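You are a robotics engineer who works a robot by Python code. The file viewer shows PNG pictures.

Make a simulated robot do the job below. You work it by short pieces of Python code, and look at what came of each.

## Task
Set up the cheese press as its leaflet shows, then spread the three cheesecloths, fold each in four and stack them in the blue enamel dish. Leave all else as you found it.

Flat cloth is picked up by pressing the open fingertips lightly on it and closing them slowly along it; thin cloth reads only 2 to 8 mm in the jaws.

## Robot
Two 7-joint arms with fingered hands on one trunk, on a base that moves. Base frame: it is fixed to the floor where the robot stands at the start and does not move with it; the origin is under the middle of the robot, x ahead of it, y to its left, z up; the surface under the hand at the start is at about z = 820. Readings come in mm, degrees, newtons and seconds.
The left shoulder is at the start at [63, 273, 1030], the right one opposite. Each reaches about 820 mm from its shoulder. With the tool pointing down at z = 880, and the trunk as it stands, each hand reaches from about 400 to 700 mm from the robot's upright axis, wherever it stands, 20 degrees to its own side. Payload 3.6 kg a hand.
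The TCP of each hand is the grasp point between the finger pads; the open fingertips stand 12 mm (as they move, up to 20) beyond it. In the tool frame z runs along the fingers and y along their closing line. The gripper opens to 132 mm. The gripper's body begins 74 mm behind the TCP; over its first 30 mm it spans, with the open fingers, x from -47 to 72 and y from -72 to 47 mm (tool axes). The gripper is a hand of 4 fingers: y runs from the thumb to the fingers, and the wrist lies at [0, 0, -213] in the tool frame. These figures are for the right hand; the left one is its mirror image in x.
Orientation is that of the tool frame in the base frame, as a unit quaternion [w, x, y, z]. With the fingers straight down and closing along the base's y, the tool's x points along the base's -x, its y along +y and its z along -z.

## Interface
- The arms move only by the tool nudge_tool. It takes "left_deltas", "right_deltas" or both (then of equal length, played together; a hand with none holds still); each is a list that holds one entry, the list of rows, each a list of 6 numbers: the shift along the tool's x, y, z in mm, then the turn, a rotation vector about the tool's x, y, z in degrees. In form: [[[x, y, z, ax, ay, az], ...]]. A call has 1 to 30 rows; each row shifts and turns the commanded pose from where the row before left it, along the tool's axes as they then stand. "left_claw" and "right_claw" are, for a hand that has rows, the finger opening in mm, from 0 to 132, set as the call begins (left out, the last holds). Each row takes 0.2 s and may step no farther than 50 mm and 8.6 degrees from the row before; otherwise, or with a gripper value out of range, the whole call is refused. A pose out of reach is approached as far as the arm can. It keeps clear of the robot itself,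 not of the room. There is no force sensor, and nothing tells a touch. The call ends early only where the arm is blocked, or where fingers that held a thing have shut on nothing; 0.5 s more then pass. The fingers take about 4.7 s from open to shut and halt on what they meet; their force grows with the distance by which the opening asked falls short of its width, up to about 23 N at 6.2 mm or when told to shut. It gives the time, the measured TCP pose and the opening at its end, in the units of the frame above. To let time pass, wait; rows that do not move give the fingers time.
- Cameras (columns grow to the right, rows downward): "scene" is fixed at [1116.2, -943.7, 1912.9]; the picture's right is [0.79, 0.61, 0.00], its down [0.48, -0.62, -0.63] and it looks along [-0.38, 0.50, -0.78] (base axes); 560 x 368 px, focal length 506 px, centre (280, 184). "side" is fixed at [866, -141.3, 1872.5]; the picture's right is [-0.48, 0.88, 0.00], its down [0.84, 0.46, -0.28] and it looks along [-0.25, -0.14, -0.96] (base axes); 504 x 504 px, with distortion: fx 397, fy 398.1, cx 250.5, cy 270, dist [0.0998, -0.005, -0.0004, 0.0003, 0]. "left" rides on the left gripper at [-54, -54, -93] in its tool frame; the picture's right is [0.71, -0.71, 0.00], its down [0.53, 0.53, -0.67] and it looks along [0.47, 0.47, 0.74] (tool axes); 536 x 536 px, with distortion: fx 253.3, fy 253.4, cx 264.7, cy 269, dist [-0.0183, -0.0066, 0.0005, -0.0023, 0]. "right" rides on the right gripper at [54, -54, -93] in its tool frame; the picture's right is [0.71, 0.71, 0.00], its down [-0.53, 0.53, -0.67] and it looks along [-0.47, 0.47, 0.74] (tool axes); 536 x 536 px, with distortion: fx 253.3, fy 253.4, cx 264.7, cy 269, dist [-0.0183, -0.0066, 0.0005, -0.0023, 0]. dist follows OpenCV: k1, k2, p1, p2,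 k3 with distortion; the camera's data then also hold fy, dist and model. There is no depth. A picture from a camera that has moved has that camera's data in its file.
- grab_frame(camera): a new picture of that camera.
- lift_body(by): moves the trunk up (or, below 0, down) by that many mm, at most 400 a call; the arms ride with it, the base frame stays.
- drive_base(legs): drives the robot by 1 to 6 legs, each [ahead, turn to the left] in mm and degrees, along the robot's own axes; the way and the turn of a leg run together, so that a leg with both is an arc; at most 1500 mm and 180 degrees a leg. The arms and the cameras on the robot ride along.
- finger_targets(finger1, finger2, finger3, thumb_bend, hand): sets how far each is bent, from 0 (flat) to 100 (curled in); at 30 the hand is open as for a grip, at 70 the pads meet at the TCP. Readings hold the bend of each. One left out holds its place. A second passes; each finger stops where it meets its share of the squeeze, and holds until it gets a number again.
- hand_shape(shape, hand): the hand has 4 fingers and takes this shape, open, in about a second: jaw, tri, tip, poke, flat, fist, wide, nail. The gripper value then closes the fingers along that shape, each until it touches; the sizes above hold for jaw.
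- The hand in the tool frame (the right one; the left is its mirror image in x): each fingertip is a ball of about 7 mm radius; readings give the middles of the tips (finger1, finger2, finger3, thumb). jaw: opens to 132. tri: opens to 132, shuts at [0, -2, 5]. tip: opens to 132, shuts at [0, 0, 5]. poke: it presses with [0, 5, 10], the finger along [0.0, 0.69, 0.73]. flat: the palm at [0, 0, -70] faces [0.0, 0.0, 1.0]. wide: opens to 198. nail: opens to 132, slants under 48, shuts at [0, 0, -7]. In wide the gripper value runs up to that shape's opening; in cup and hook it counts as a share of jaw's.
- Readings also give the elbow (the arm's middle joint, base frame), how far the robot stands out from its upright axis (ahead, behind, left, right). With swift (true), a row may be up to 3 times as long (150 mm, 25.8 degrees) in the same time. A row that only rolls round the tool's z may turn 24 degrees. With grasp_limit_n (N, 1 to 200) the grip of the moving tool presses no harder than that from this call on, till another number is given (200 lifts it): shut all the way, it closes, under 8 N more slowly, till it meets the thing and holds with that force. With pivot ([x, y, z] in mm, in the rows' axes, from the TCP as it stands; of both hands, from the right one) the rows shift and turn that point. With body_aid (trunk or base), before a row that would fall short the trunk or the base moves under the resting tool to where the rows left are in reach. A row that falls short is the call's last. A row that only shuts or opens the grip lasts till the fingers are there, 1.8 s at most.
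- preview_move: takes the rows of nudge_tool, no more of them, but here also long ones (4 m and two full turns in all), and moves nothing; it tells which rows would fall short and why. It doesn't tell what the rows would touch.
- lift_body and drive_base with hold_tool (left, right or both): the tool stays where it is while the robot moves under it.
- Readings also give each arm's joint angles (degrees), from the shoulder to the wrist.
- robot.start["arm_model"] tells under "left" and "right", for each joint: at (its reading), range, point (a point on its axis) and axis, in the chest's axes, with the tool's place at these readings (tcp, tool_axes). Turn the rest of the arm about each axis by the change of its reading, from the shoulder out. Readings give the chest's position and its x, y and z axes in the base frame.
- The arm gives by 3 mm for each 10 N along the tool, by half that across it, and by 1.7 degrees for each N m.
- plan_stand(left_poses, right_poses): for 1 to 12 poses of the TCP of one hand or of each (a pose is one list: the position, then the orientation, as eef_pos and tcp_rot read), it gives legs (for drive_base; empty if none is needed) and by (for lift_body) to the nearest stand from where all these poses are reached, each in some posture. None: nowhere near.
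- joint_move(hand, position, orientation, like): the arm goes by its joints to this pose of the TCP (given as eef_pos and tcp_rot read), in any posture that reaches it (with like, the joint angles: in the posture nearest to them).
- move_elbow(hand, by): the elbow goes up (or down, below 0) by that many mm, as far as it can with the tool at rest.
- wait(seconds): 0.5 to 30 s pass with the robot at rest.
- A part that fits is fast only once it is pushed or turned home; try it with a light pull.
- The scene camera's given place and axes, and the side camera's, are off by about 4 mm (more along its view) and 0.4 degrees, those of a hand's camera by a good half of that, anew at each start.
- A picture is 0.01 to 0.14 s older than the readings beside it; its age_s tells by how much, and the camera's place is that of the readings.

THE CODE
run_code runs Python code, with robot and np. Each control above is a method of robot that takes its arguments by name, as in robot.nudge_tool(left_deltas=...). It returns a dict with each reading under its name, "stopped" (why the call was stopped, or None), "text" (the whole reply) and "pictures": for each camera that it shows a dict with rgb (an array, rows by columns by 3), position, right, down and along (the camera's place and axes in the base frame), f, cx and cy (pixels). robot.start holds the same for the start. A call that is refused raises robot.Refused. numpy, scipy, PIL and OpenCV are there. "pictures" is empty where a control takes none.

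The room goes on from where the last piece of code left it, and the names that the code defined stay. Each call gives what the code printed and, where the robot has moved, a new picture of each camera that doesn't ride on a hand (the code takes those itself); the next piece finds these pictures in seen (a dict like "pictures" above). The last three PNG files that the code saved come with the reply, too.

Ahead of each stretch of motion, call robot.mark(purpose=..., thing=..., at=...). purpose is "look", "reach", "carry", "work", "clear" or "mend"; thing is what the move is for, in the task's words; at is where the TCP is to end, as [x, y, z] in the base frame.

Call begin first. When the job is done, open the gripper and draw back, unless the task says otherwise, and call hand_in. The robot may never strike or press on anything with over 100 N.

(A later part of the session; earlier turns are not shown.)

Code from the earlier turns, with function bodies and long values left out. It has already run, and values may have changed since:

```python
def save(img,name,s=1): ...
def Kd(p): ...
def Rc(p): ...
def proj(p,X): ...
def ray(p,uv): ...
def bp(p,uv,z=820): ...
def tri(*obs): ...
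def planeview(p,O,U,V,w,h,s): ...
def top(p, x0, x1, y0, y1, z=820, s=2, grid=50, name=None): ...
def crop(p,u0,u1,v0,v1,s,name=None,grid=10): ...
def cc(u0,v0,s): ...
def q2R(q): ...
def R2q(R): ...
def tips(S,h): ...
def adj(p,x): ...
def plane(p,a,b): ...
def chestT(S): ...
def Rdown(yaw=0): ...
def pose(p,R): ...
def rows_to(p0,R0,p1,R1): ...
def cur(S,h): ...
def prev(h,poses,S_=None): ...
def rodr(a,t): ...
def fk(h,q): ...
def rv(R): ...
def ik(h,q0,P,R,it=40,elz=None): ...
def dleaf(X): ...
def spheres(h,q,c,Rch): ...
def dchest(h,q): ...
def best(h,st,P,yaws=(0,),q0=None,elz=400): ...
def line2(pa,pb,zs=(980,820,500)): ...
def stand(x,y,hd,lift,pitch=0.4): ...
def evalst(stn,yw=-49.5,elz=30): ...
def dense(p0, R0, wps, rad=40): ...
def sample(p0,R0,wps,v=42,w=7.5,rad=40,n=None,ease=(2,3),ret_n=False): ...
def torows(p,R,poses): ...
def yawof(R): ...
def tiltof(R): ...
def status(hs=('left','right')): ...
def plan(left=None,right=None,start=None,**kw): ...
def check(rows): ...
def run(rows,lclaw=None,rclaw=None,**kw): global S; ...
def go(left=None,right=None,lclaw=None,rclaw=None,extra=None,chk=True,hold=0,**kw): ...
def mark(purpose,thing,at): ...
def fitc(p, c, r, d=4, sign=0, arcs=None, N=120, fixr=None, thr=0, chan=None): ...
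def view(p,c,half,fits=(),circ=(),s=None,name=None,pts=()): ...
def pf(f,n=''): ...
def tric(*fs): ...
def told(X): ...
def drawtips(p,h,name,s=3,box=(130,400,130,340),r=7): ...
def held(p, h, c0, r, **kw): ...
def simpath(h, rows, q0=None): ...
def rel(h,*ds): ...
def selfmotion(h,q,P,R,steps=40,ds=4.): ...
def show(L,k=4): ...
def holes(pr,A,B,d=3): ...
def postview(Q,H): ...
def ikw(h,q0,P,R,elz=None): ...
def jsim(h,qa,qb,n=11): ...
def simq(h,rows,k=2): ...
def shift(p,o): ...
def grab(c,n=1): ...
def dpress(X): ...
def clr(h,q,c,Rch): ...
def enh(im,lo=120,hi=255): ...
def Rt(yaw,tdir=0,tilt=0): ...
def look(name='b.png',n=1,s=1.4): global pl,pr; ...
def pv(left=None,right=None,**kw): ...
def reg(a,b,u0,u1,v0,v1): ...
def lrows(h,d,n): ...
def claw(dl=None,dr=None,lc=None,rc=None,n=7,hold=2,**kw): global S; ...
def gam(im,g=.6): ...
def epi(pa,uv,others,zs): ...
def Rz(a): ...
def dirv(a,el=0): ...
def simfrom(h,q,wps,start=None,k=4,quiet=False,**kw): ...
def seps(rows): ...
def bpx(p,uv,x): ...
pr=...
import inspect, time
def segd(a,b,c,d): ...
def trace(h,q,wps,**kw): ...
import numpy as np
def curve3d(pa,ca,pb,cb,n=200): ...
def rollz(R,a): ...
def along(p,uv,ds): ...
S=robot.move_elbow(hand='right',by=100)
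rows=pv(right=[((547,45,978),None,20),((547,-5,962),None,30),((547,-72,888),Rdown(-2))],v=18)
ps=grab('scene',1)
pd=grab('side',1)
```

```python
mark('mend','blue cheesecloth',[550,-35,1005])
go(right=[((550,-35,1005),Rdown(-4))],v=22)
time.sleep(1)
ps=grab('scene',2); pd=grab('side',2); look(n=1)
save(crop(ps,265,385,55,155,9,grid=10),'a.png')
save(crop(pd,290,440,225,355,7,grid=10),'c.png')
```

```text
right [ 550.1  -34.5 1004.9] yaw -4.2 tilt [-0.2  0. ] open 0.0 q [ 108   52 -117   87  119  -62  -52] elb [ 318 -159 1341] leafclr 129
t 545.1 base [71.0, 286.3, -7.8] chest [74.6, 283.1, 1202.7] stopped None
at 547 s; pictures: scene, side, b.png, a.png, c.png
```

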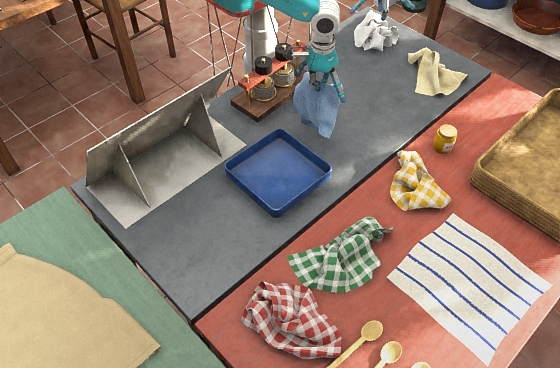

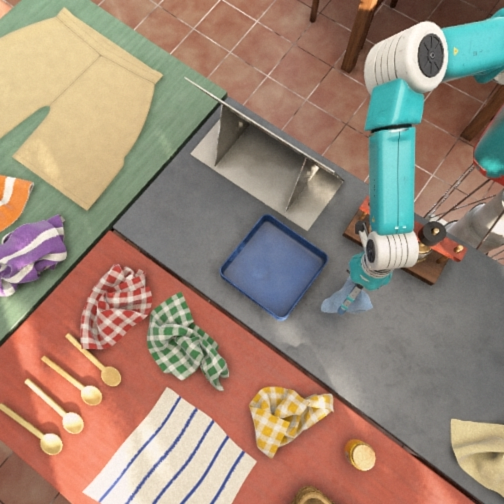

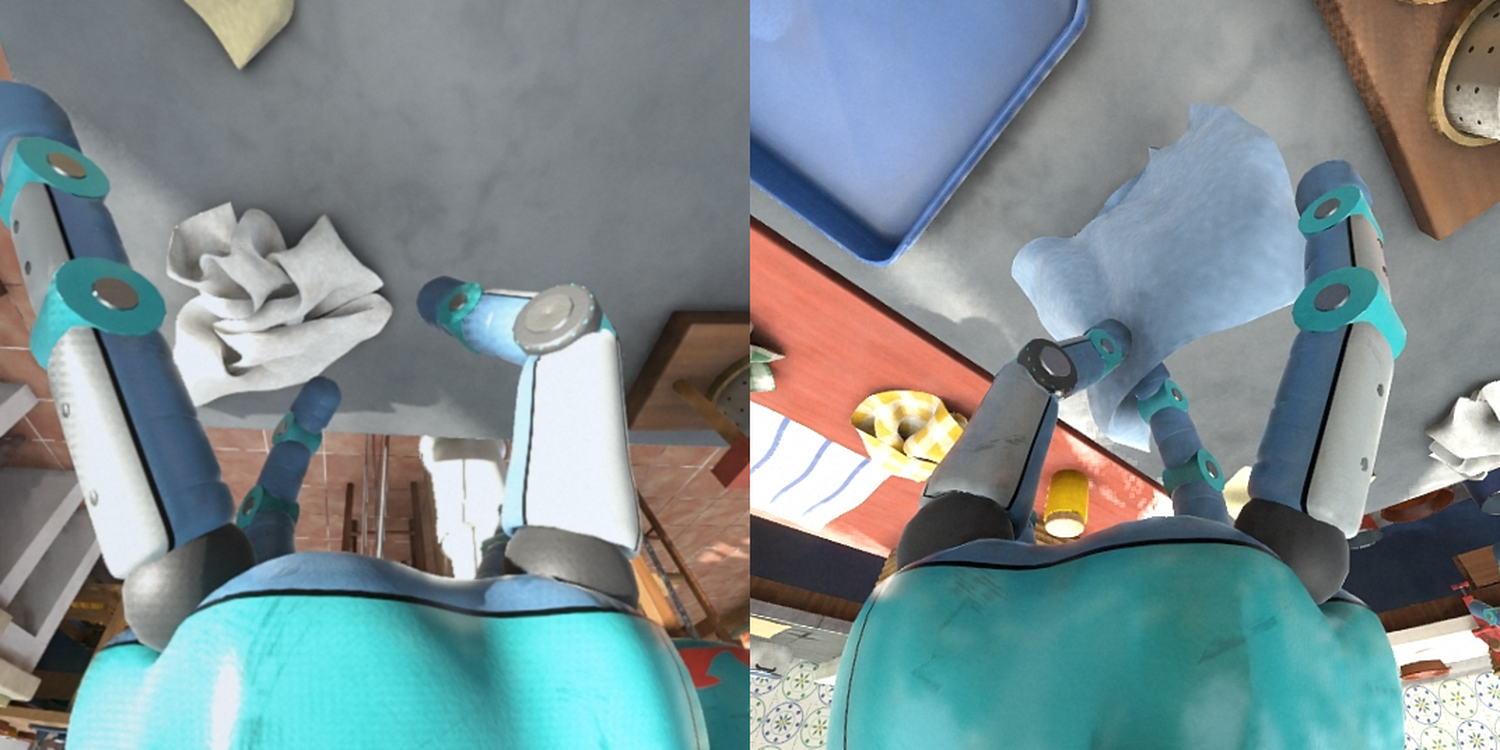

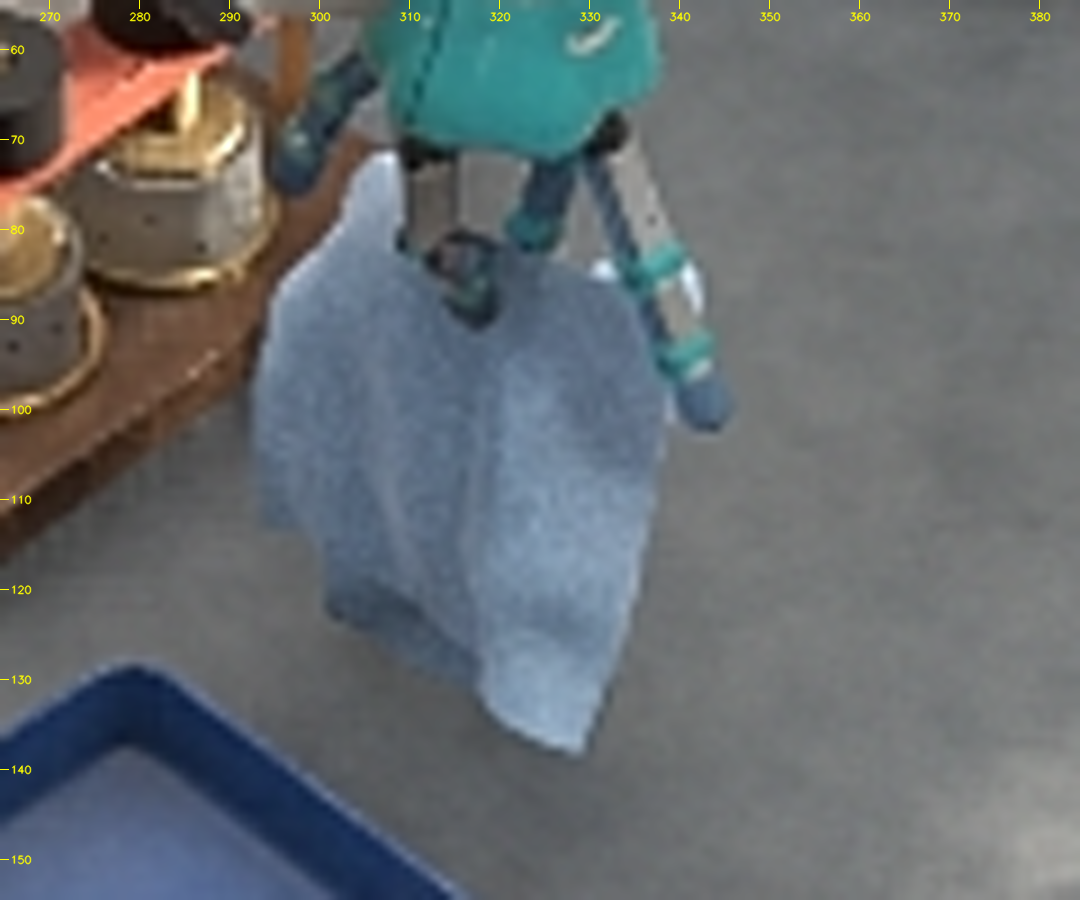

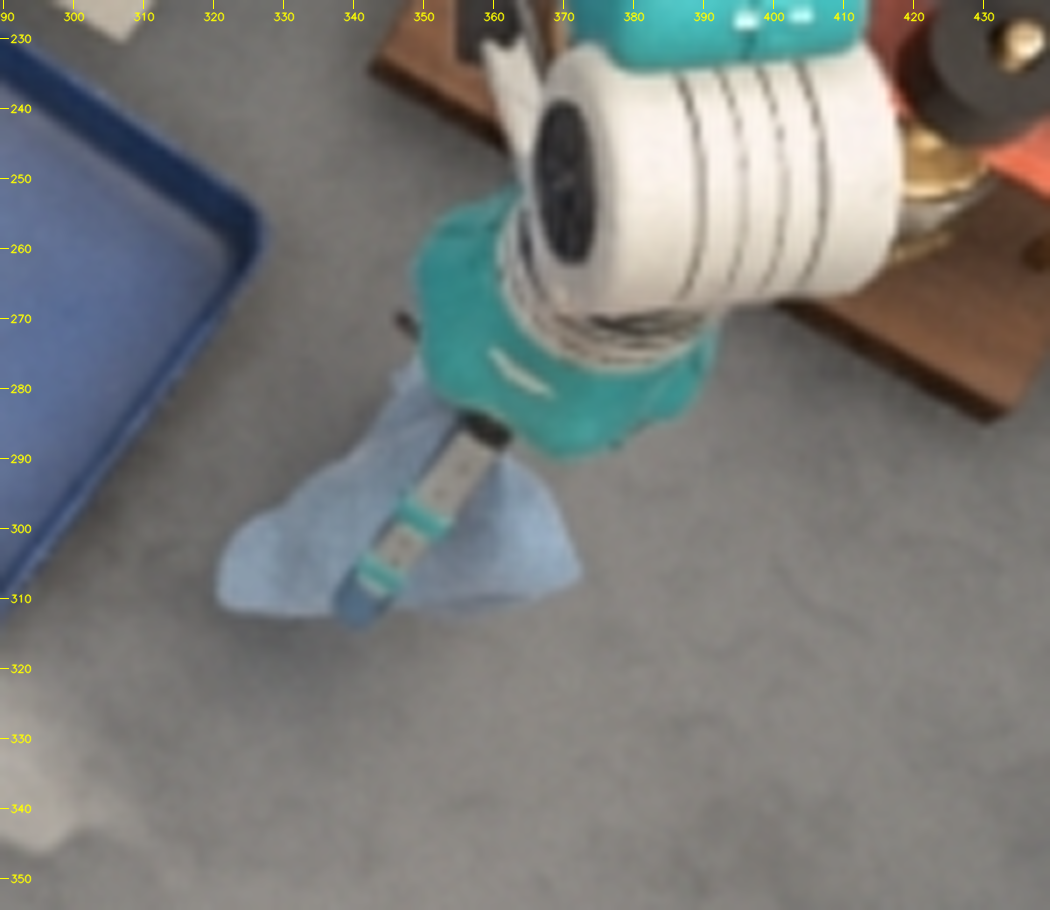

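```python
status()
ps=grab('scene',3); pd=grab('side',3)
save(crop(ps,150,450,60,330,3),'a.png',1) if False else None
import inspect
```

```text
left [490.3 400.3 989.9] yaw 40.2 tilt [ 5. -0.] open 42.7 q [ 121   48 -125  119  -75   46   36] elb [ 409  608 1395] leafclr 226
right [ 550.1  -34.5 1004.9] yaw -4.2 tilt [-0.2  0. ] open 0.0 q [ 108   52 -117   87  119  -62  -52] elb [ 318 -159 1341] leafclr 129
t 545.1 base [71.0, 286.3, -7.8] chest [74.6, 283.1, 1202.7] stopped None
at 547 s; pictures: none, as the robot has not moved
```

```python
ps=grab('scene',4); pd=grab('side',4)
save(ps['rgb'],'a.png',2.4)
save(pd['rgb'],'c.png',2.2)
look(n=2)
```

```text
at 547 s; pictures: a.png, c.png, b.png
```

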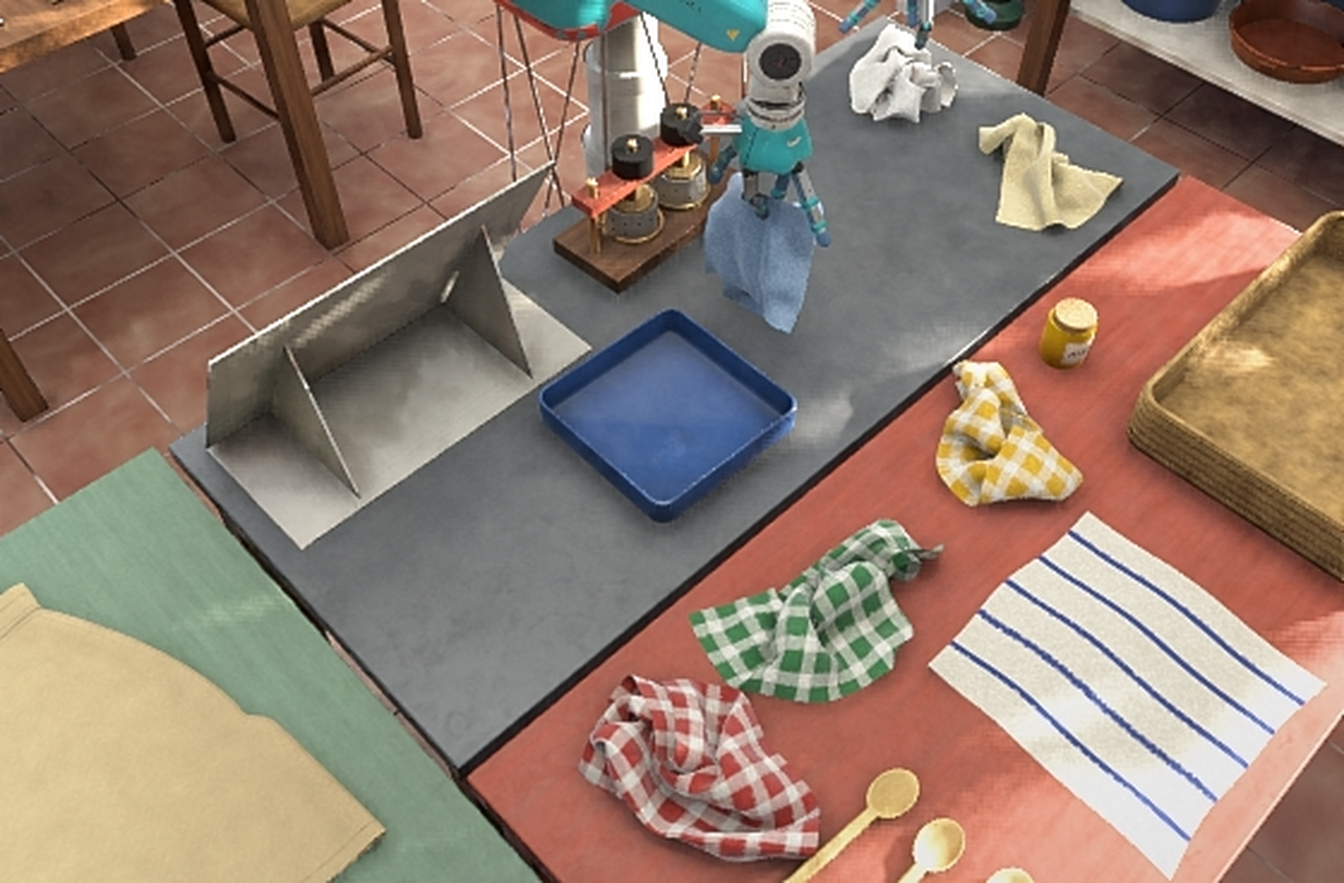

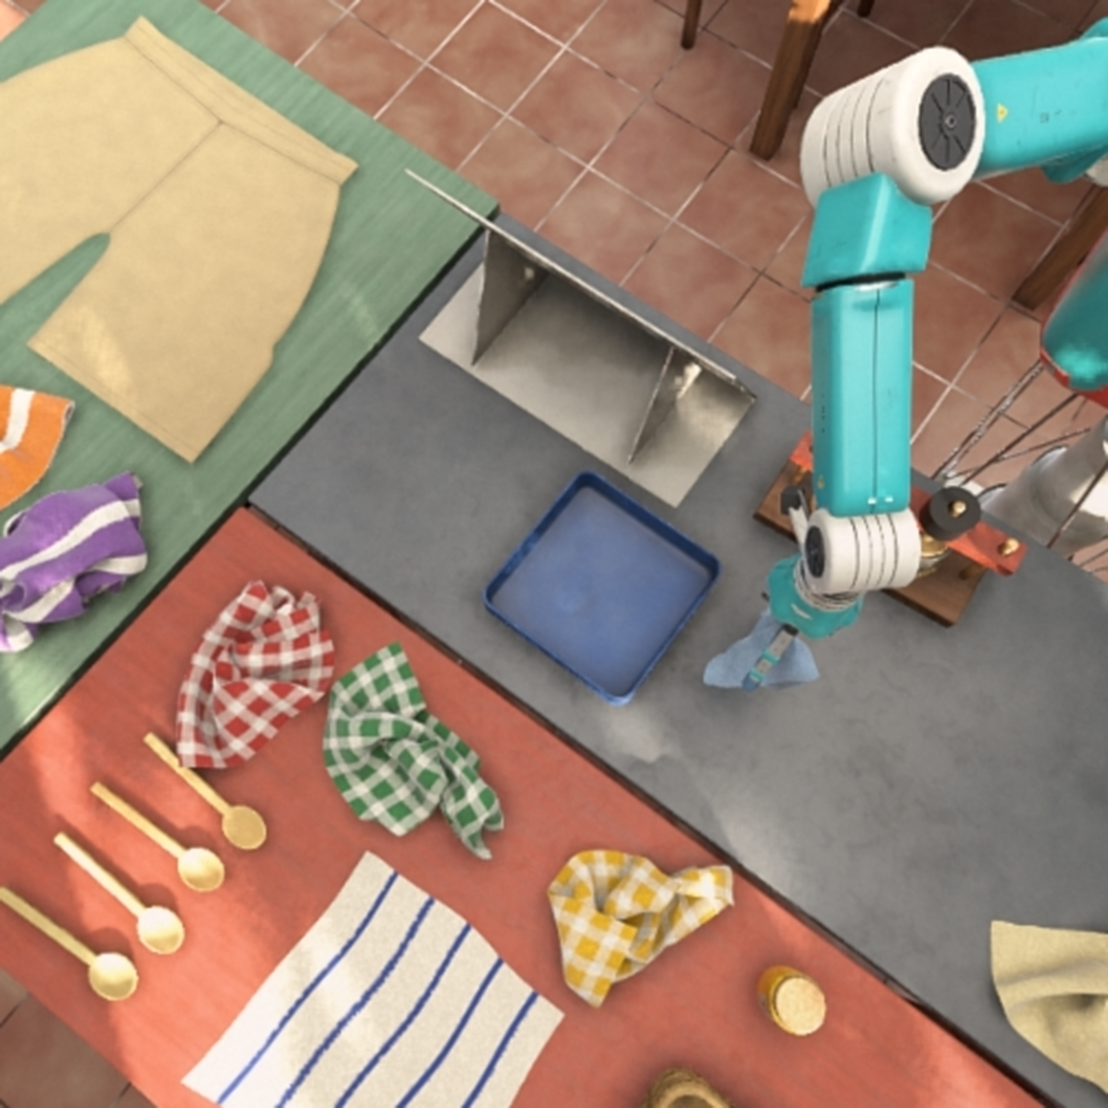

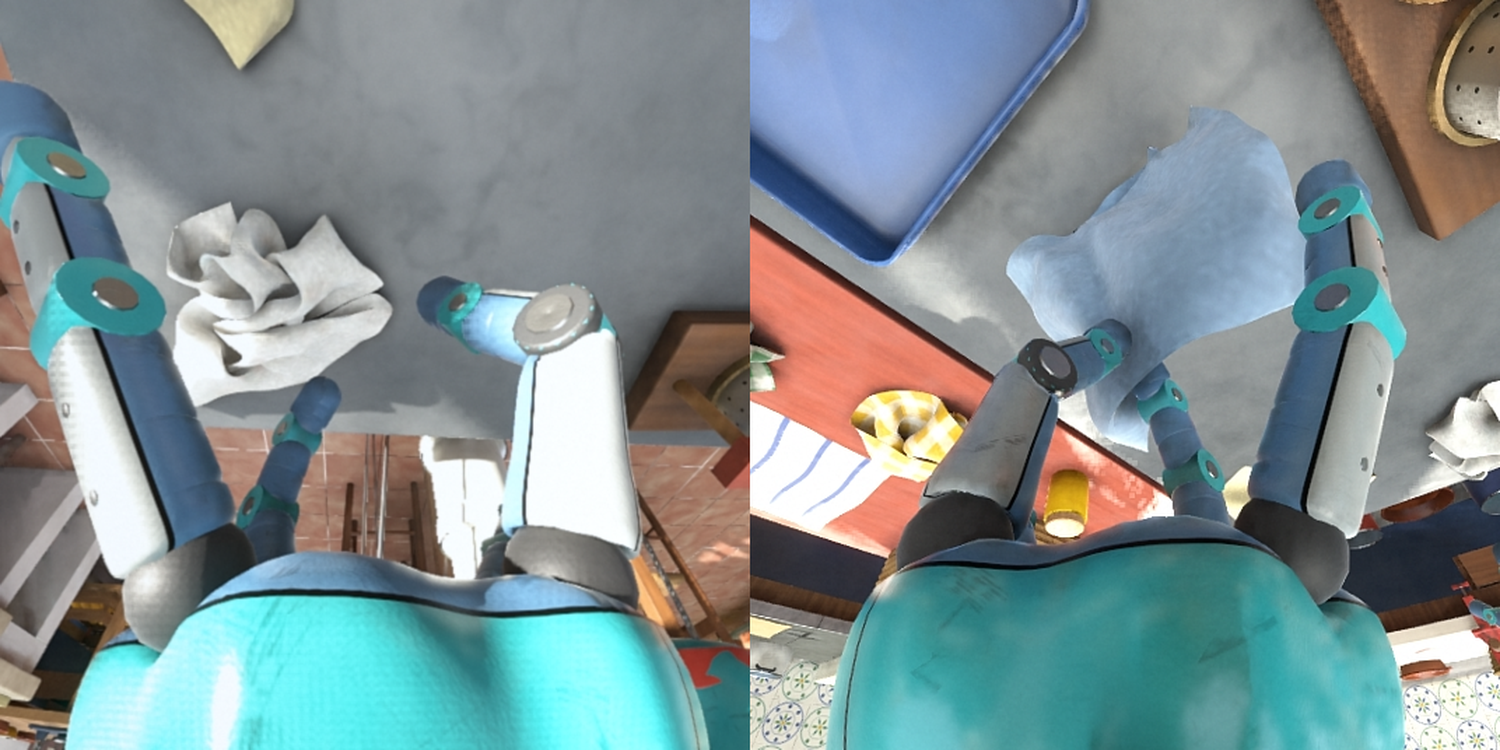

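```python
crop(ps,270,370,50,160,9,'a.png')
crop(pd,300,400,250,340,9,'c.png')
q=S['right_joint angles']
wps=[([552,-45,982],Rdown(-6),15),([558,-140,975],Rdown(-8),30),([560,-205,905],Rt(-8,82,15),30),([560,-282,868],Rt(-8,82,25))]
print(simfrom('right',q,wps,k=2))
```

```text
[551 -41 992] [ 107   52 -118   86  118  -61  -52] [ 321 -160 1332] 125 0
[ 556 -103  978] [ 103   56 -119   82  118  -61  -59] [ 309 -185 1318] 97 0
[ 559 -168  945] [  93   61 -115   71  124  -60  -75] [ 295 -214 1279] 90 0
[ 560 -225  895] [  78   59 -106   49  137  -66  -99] [ 293 -224 1211] 35 0
[ 560 -273  873] [  68   48  -99   16  145  -81 -117] [ 312 -191 1146] -11 11
[ 560 -282  868] [  65   32  -98    4  147  -97 -128] [ 336 -126 1098] -20 160
(array([  64.83183846,   32.30219665,  -97.88697524,    4.        ,
        147.17796791,  -96.99021624, -128.44240145]), -20, 160)
at 547 s; pictures: a.png, c.png
```

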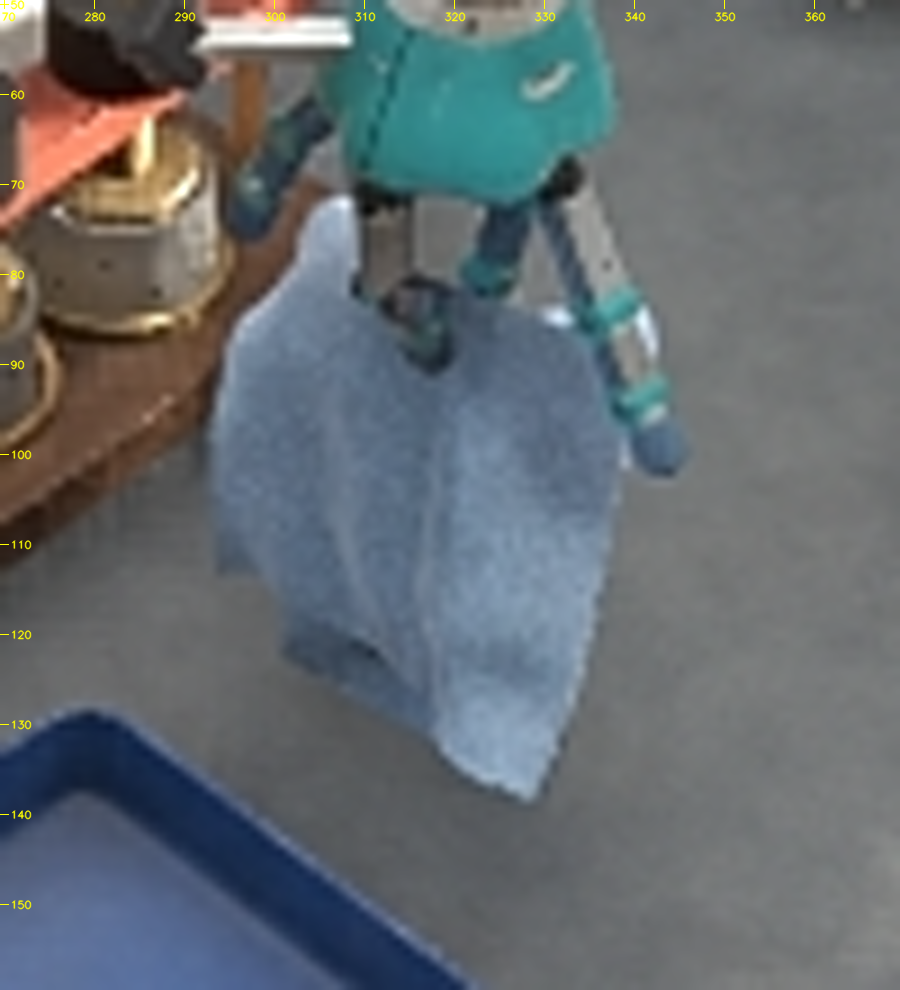

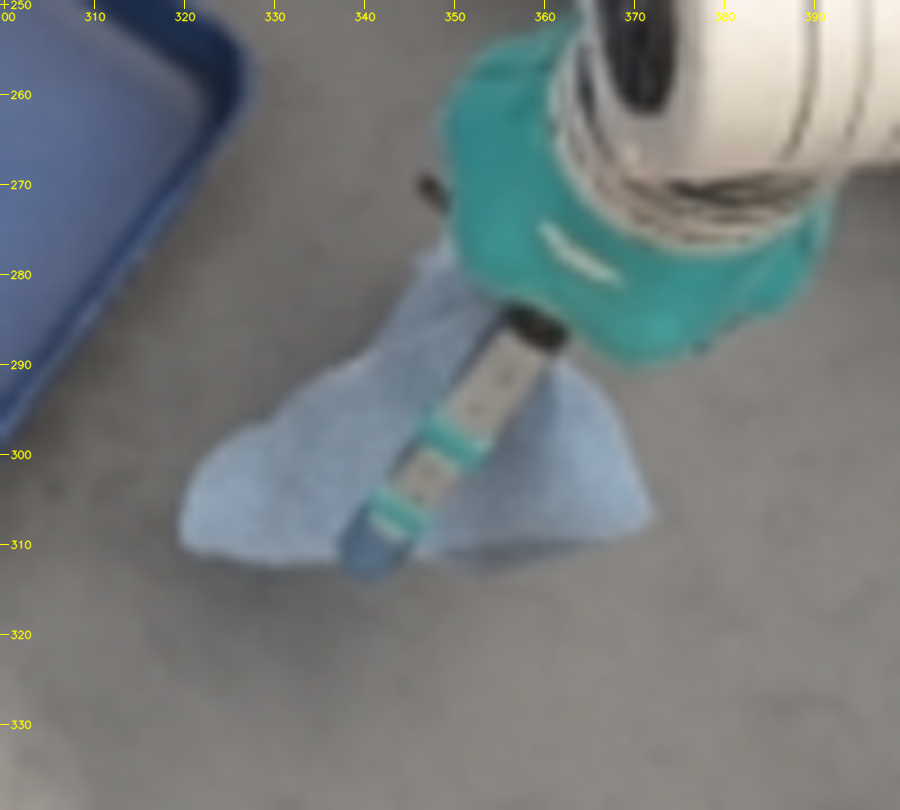

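```python
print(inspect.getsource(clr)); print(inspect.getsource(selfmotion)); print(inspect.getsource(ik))
q=np.array(S['right_joint angles'])
for name,Rend in [('vert',Rdown(-8)),('lead10',Rt(-8,-45,10)),('lead20',Rt(-8,-45,20)),('x15',Rt(-8,0,15)),('y15',Rt(-8,-98,15))]:
    wps=[([552,-45,982],Rdown(-6),15),([558,-140,975],Rdown(-8),30),([560,-205,905],Rdown(-8),30),([558,-285,868],Rend)]
    print(name,simfrom('right',q,wps,k=2,quiet=True))
```

```text
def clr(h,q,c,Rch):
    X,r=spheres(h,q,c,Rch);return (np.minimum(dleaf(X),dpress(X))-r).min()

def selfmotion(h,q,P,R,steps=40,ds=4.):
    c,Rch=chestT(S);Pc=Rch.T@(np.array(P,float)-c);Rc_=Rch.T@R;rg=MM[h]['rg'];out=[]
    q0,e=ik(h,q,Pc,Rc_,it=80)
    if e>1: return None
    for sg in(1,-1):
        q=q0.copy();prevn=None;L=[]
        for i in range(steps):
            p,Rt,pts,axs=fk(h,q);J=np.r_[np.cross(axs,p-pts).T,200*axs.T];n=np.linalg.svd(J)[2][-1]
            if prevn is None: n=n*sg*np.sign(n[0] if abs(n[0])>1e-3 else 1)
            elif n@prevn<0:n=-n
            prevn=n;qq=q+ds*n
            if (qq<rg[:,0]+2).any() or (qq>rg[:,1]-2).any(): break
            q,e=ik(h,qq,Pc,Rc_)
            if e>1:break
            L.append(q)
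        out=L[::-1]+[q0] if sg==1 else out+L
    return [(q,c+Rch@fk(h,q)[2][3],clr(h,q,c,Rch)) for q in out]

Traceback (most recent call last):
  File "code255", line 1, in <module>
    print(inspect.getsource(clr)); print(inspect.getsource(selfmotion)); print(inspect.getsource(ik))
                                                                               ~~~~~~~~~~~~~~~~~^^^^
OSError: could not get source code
at 547 s; pictures: none, as the robot has not moved
```

```python
q=np.array(S['right_joint angles'])
sm=selfmotion('right',q,*cur(S,'right'))
for a in sm[::4]: print(np.round(a[0]).astype(int),np.round(a[1]).astype(int),round(a[2]))
for name,Rend in [('vert',Rdown(-8)),('lead10',Rt(-8,-45,10)),('lead20',Rt(-8,-45,20)),('x15',Rt(-8,0,15)),('y15',Rt(-8,-98,15))]:
    wps=[([552,-45,982],Rdown(-6),15),([558,-140,975],Rdown(-8),30),([560,-205,905],Rdown(-8),30),([558,-285,868],Rend)]
    print(name,simfrom('right',q,wps,k=2,quiet=True))
```

```text
[ 122   41 -144   86  146  -49  -68] [ 326  -91 1391] 129
[ 118   45 -136   86  136  -52  -61] [ 324 -115 1378] 129
[ 114   49 -127   86  127  -57  -56] [ 321 -138 1360] 129
[ 108   52 -117   87  119  -62  -52] [ 319 -158 1339] 129
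[ 102   54 -107   87  112  -68  -49] [ 317 -175 1315] 129
[ 95  56 -96  87 105 -74 -47] [ 316 -188 1289] 129
[ 88  56 -84  87  99 -81 -46] [ 315 -196 1261] 111
[ 80  54 -73  87  93 -87 -45] [ 314 -201 1231] 83
[ 74  52 -62  87  86 -94 -45] [ 314 -200 1201] 56
[  68   49  -52   86   80 -101  -46] [ 315 -195 1170] 30
[  63   44  -41   86   72 -108  -48] [ 316 -184 1139] 8
vert (array([  78.49794514,   54.23993435, -113.47599314,   44.13759085,
        125.7700177 ,  -61.4983109 ,  -93.79322525]), 27, 0)
lead10 (array([  83.88183681,   59.8616781 , -120.2572521 ,   61.95921751,
        114.3864931 ,  -46.60883778,  -78.49727792]), 31, 0)
lead20 (array([  89.76625849,   60.88789562, -130.22368228,   73.89618483,
         97.76251451,  -34.61529114,  -57.4972293 ]), 24, 0)
x15 (array([  80.03163473,   66.19357052, -114.73084912,   66.0676451 ,
        118.91773059,  -38.92630095,  -85.42849591]), 14, 0)
y15 (array([  84.9328092 ,   51.34713948, -124.09410286,   53.64934725,
        112.71703822,  -57.04856756,  -75.7886091 ]), 41, 0)
at 547 s; pictures: none, as the robot has not moved
```

```python
for q in ([118,45,-136,86,136,-52,-61],):
  for name,Rend in [('vert',Rdown(-8)),('y8',Rt(-8,-98,8))]:
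    wps=[([552,-45,982],Rdown(-6),15),([558,-140,975],Rdown(-8),30),([560,-205,905],Rdown(-8),30),([558,-285,868],Rend),([557,-292,850],Rend)]
    print(name,simfrom('right',q,wps,k=2))
```

```text
[551 -41 991] [ 117   45 -137   86  136  -51  -61] [ 327 -118 1370] 125 0
[ 556 -109  977] [ 112   50 -138   81  135  -52  -68] [ 319 -150 1351] 96 0
[ 559 -176  937] [ 103   53 -137   71  136  -52  -77] [ 319 -175 1310] 103 0
[ 559 -240  889] [  92   53 -133   58  138  -53  -89] [ 319 -192 1256] 62 0
[ 558 -288  860] [  82   51 -129   42  141  -58  -99] [ 319 -195 1209] 30 0
[ 557 -292  850] [  80   50 -128   39  142  -58 -101] [ 320 -192 1196] 20 0
vert (array([  79.91734371,   49.56927455, -128.40887881,   38.8107775 ,
        142.16378378,  -57.921217  , -100.80997094]), 20, 0)
[551 -41 991] [ 117   45 -137   86  136  -51  -61] [ 327 -118 1370] 125 0
[ 556 -109  977] [ 112   50 -138   81  135  -52  -68] [ 319 -150 1351] 96 0
[ 559 -176  937] [ 103   53 -137   71  136  -52  -77] [ 319 -175 1310] 103 0
[ 559 -240  889] [  93   51 -136   59  136  -52  -85] [ 324 -184 1262] 66 0
[ 558 -288  860] [  86   49 -136   48  135  -53  -90] [ 328 -184 1225] 41 0
[ 557 -292  850] [  84   48 -135   46  136  -53  -91] [ 328 -183 1213] 31 0
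y8 (array([  84.32806165,   48.1366119 , -135.18237505,   45.76642836,
        135.9072074 ,  -52.75508421,  -91.08790814]), 31, 0)
at 547 s; pictures: none, as the robot has not moved
```

```python
print(tri((ps,(329,138)),(pd,(320,309))))
print(tri((ps,(329,138)),(pr,(186,190))))
print(tri((pd,(320,309)),(pr,(186,190))))
print(tri((ps,(294,113)),(pr,(316,77))), tri((ps,(301,122)),(pr,(287,106))))
crop(pr,160,420,50,340,4,'a.png',grid=20)
```

```text
(array([622.08028167, -71.00955927, 877.88116194]), [array([-0.5, -0.2]), array([-0.1,  0.7])])
(array([620.4951174 , -70.94016986, 873.69321191]), [array([-1.1,  0.5]), array([1.1, 3.7])])
(array([618.86442643, -72.29981909, 871.92739531]), [array([-0.4, -0.2]), array([1.1, 0.8])])
(array([479.47022933, -44.39341962, 869.75076348]), [array([-0.3,  0. ]), array([-0.2,  1.4])]) (array([507.73797032, -45.03171295, 850.33555714]), [array([0., 0.]), array([-0.,  0.])])
at 547 s; pictures: a.png
```

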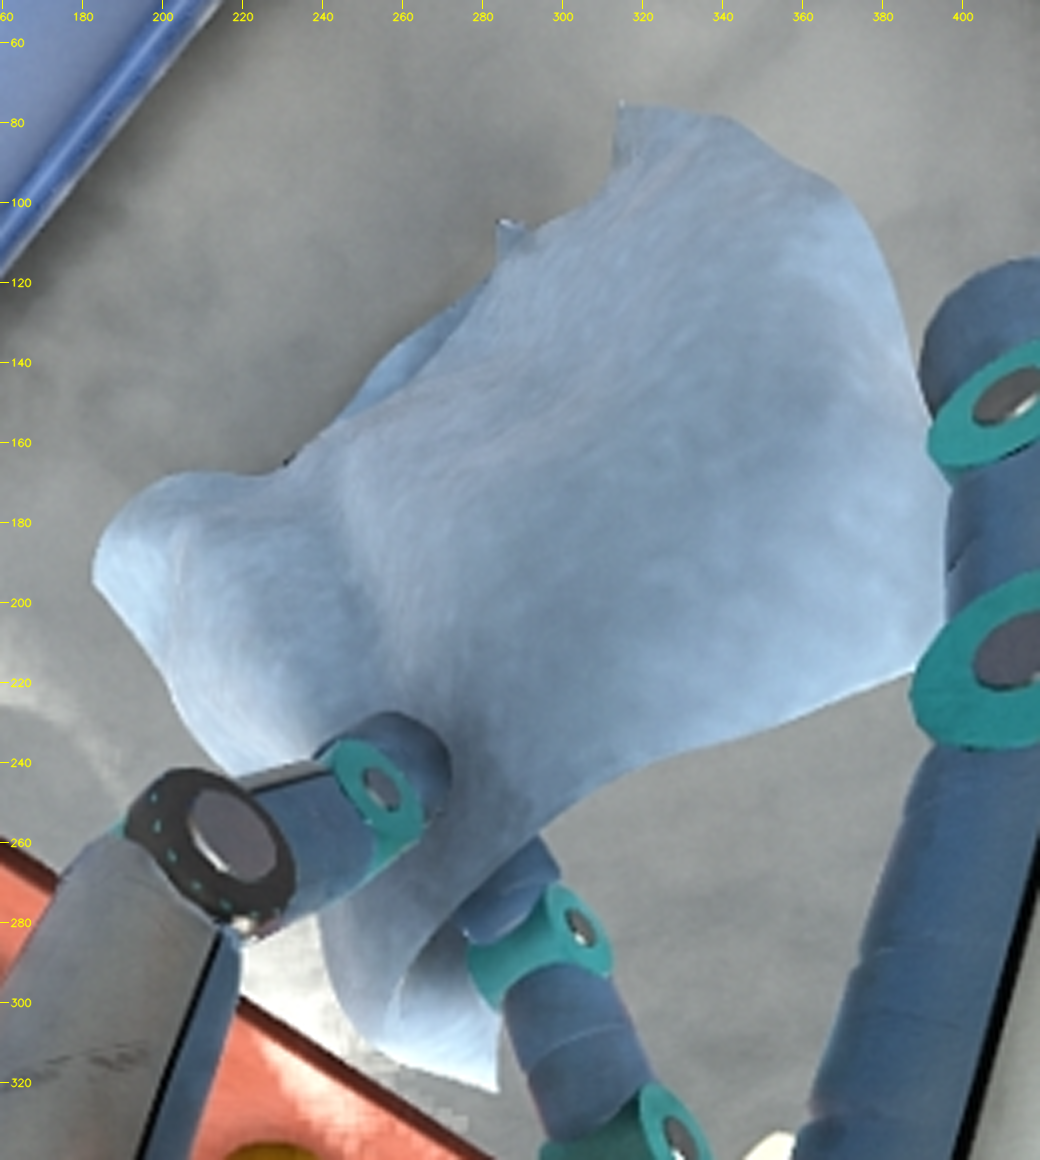

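```python
mark('carry','blue cheesecloth into the blue enamel dish',[559,-245,884])
go(right=[([553,-58,968],Rdown(-6),15),([558,-135,964],Rdown(-8),30),([560,-205,908],Rt(-8,-98,4),30),([559,-245,884],Rt(-8,-98,8))],v=90)
ps=grab('scene',3); pd=grab('side',3); pr=grab('right',2)
crop(ps,210,350,80,220,7,'a.png')
crop(pd,210,350,200,340,7,'c.png')
save(pr['rgb'],'b.png',1.8)
```

```text
Traceback (most recent call last):
  File "code259", line 2, in <module>
    go(right=[([553,-58,968],Rdown(-6),15),([558,-135,964],Rdown(-8),30),([560,-205,908],Rt(-8,-98,4),30),([559,-245,884],Rt(-8,-98,8))],v=90)
    ~~^^^^^^^^^^^^^^^^^^^^^^^^^^^^^^^^^^^^^^^^^^^^^^^^^^^^^^^^^^^^^^^^^^^^^^^^^^^^^^^^^^^^^^^^^^^^^^^^^^^^^^^^^^^^^^^^^^^^^^^^^^^^^^^^^^^^^^^^
  File "code17", line 85, in go
    ok=run(rows,lclaw,rclaw,**(extra or {}));status(list(rows))
  File "code17", line 76, in run
    S=robot.nudge_tool(**a,**kw)
Refused: row 3 steps farther than a row can; nothing moved
at 547 s; pictures: scene, side
```

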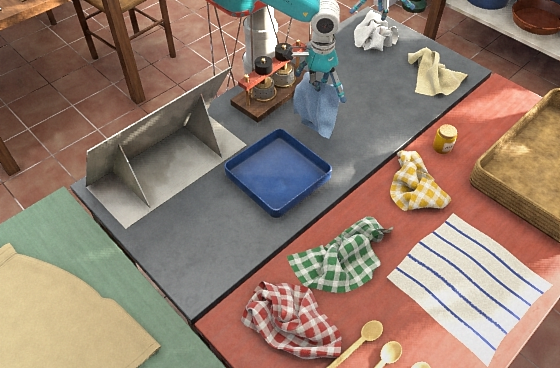

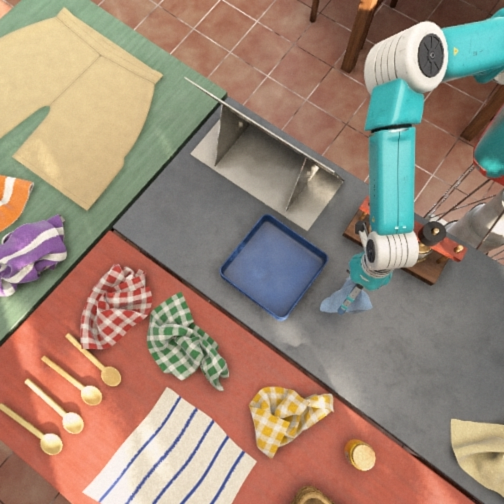

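```python
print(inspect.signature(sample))
mark('carry','blue cheesecloth into the blue enamel dish',[559,-245,884])
go(right=[([553,-58,968],Rdown(-6),15),([558,-135,964],Rdown(-8),30),([560,-205,908],Rt(-8,-98,4),30),([559,-245,884],Rt(-8,-98,8))],v=16)
ps=grab('scene',3); pd=grab('side',3); pr=grab('right',2)
crop(ps,210,350,80,220,7,'a.png')
crop(pd,210,350,200,340,7,'c.png')
save(pr['rgb'],'b.png',1.8)
```

```text
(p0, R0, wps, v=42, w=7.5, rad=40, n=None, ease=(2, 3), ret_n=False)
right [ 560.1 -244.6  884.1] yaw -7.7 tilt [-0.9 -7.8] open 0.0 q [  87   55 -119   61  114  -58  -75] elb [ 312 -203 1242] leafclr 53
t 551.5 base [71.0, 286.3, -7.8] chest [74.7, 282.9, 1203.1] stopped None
at 552 s; pictures: scene, side, a.png, c.png, b.png
```

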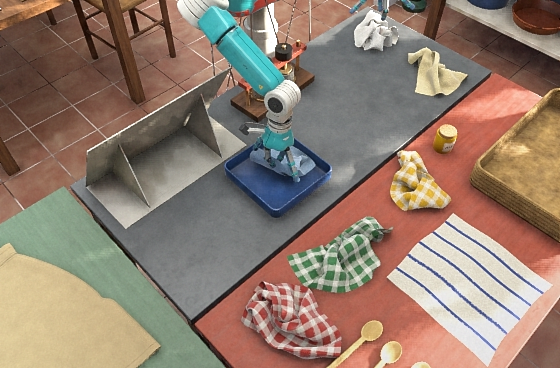

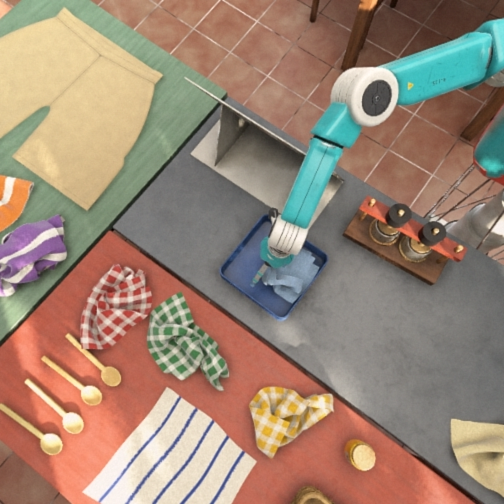

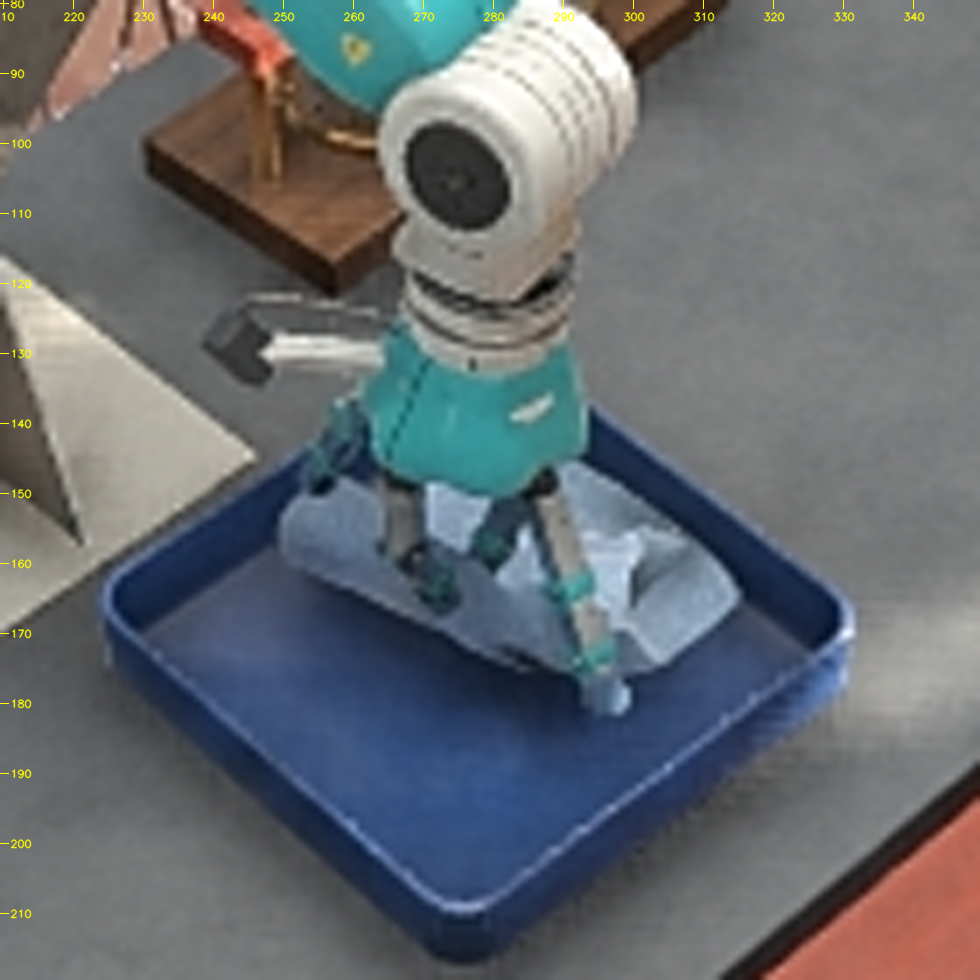

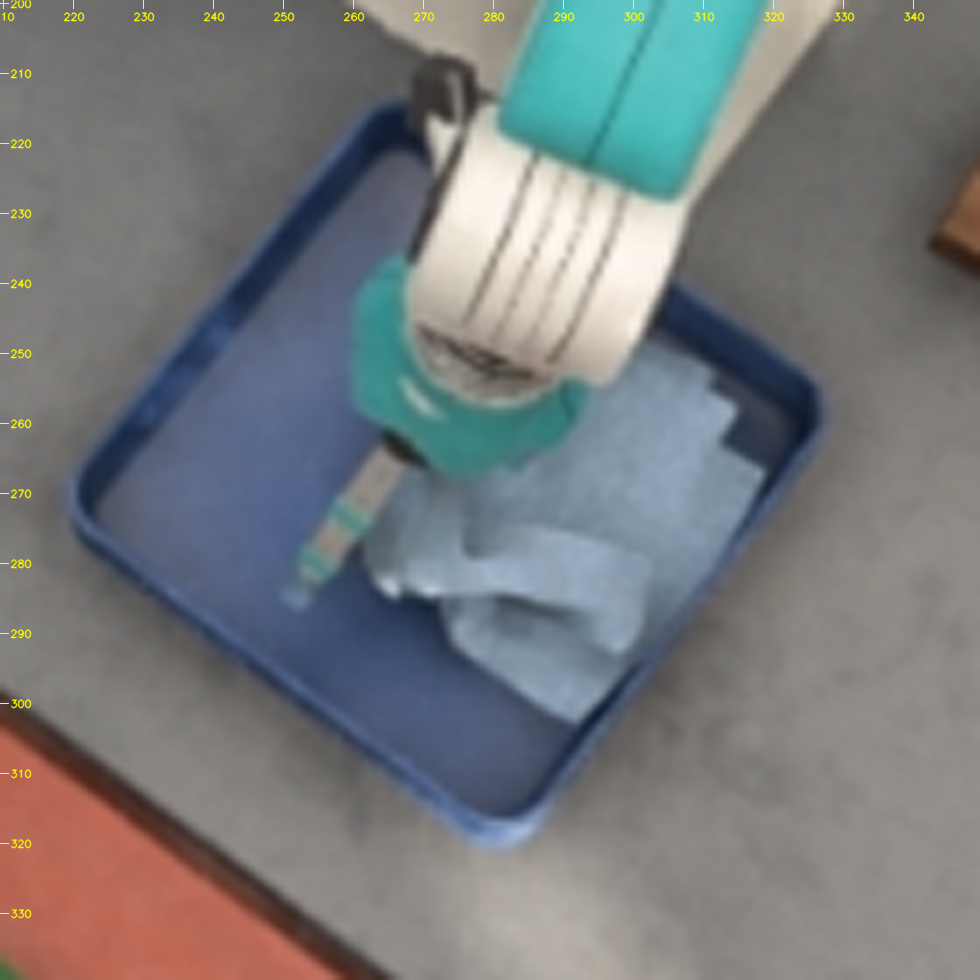

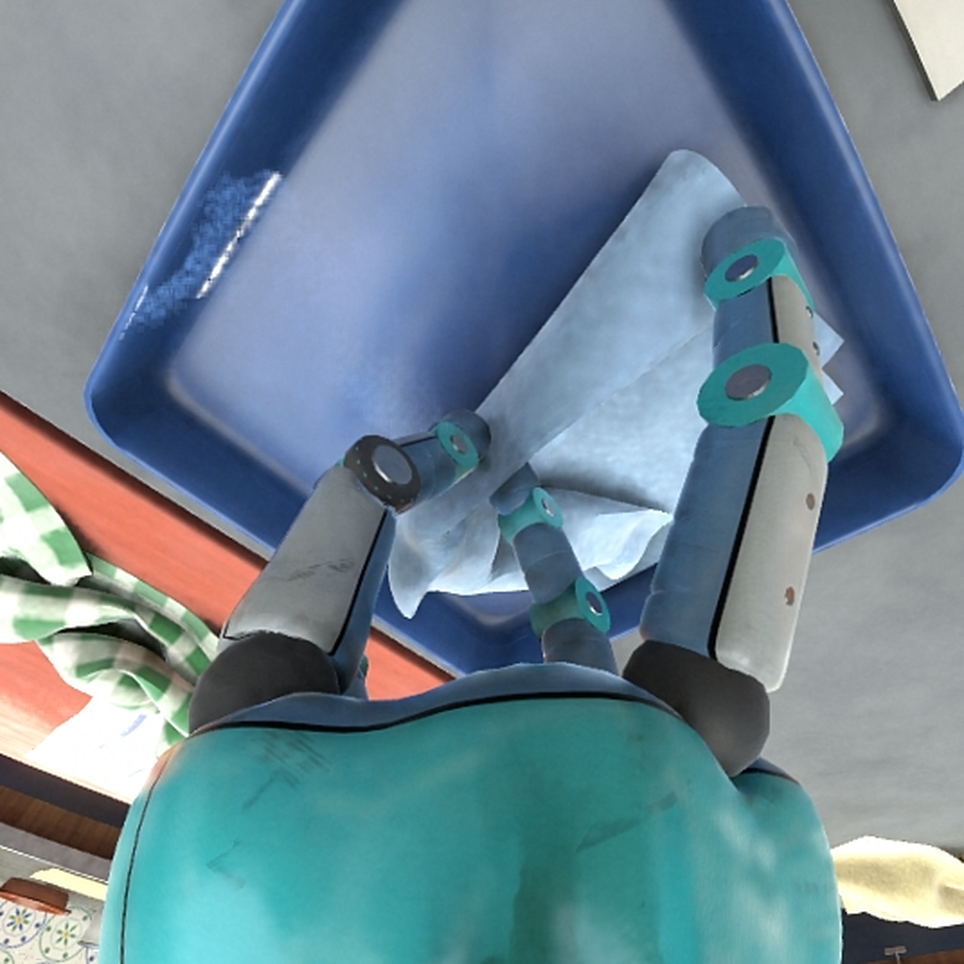

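```python
mark('carry','blue cheesecloth into the blue enamel dish',[555,-290,852])
wps=[([558,-272,862],Rt(-8,-98,10),15),([555,-290,852],Rt(-8,-98,12))]
print(simfrom('right',S['right_joint angles'],wps,quiet=True))
go(right=wps,v=10)
ps=grab('scene',3); pd=grab('side',3); pr=grab('right',2)
crop(ps,210,350,80,220,7,'a.png')
crop(pd,210,350,200,340,7,'c.png')
save(pr['rgb'],'b.png',1.8)
```

```text
(array([  80.84284405,   51.81288968, -119.65515831,   50.34010304,
        113.652673  ,  -56.95392704,  -79.90863484]), 25, 0)
right [ 555.8 -289.   852.1] yaw -7.9 tilt [ -1.5 -11.9] open 0.0 q [  82   52 -121   51  115  -56  -80] elb [ 317 -198 1212] leafclr 28
t 553.3 base [71.0, 286.3, -7.8] chest [74.7, 282.9, 1202.9] stopped None
at 553 s; pictures: scene, side, a.png, c.png, b.png
```

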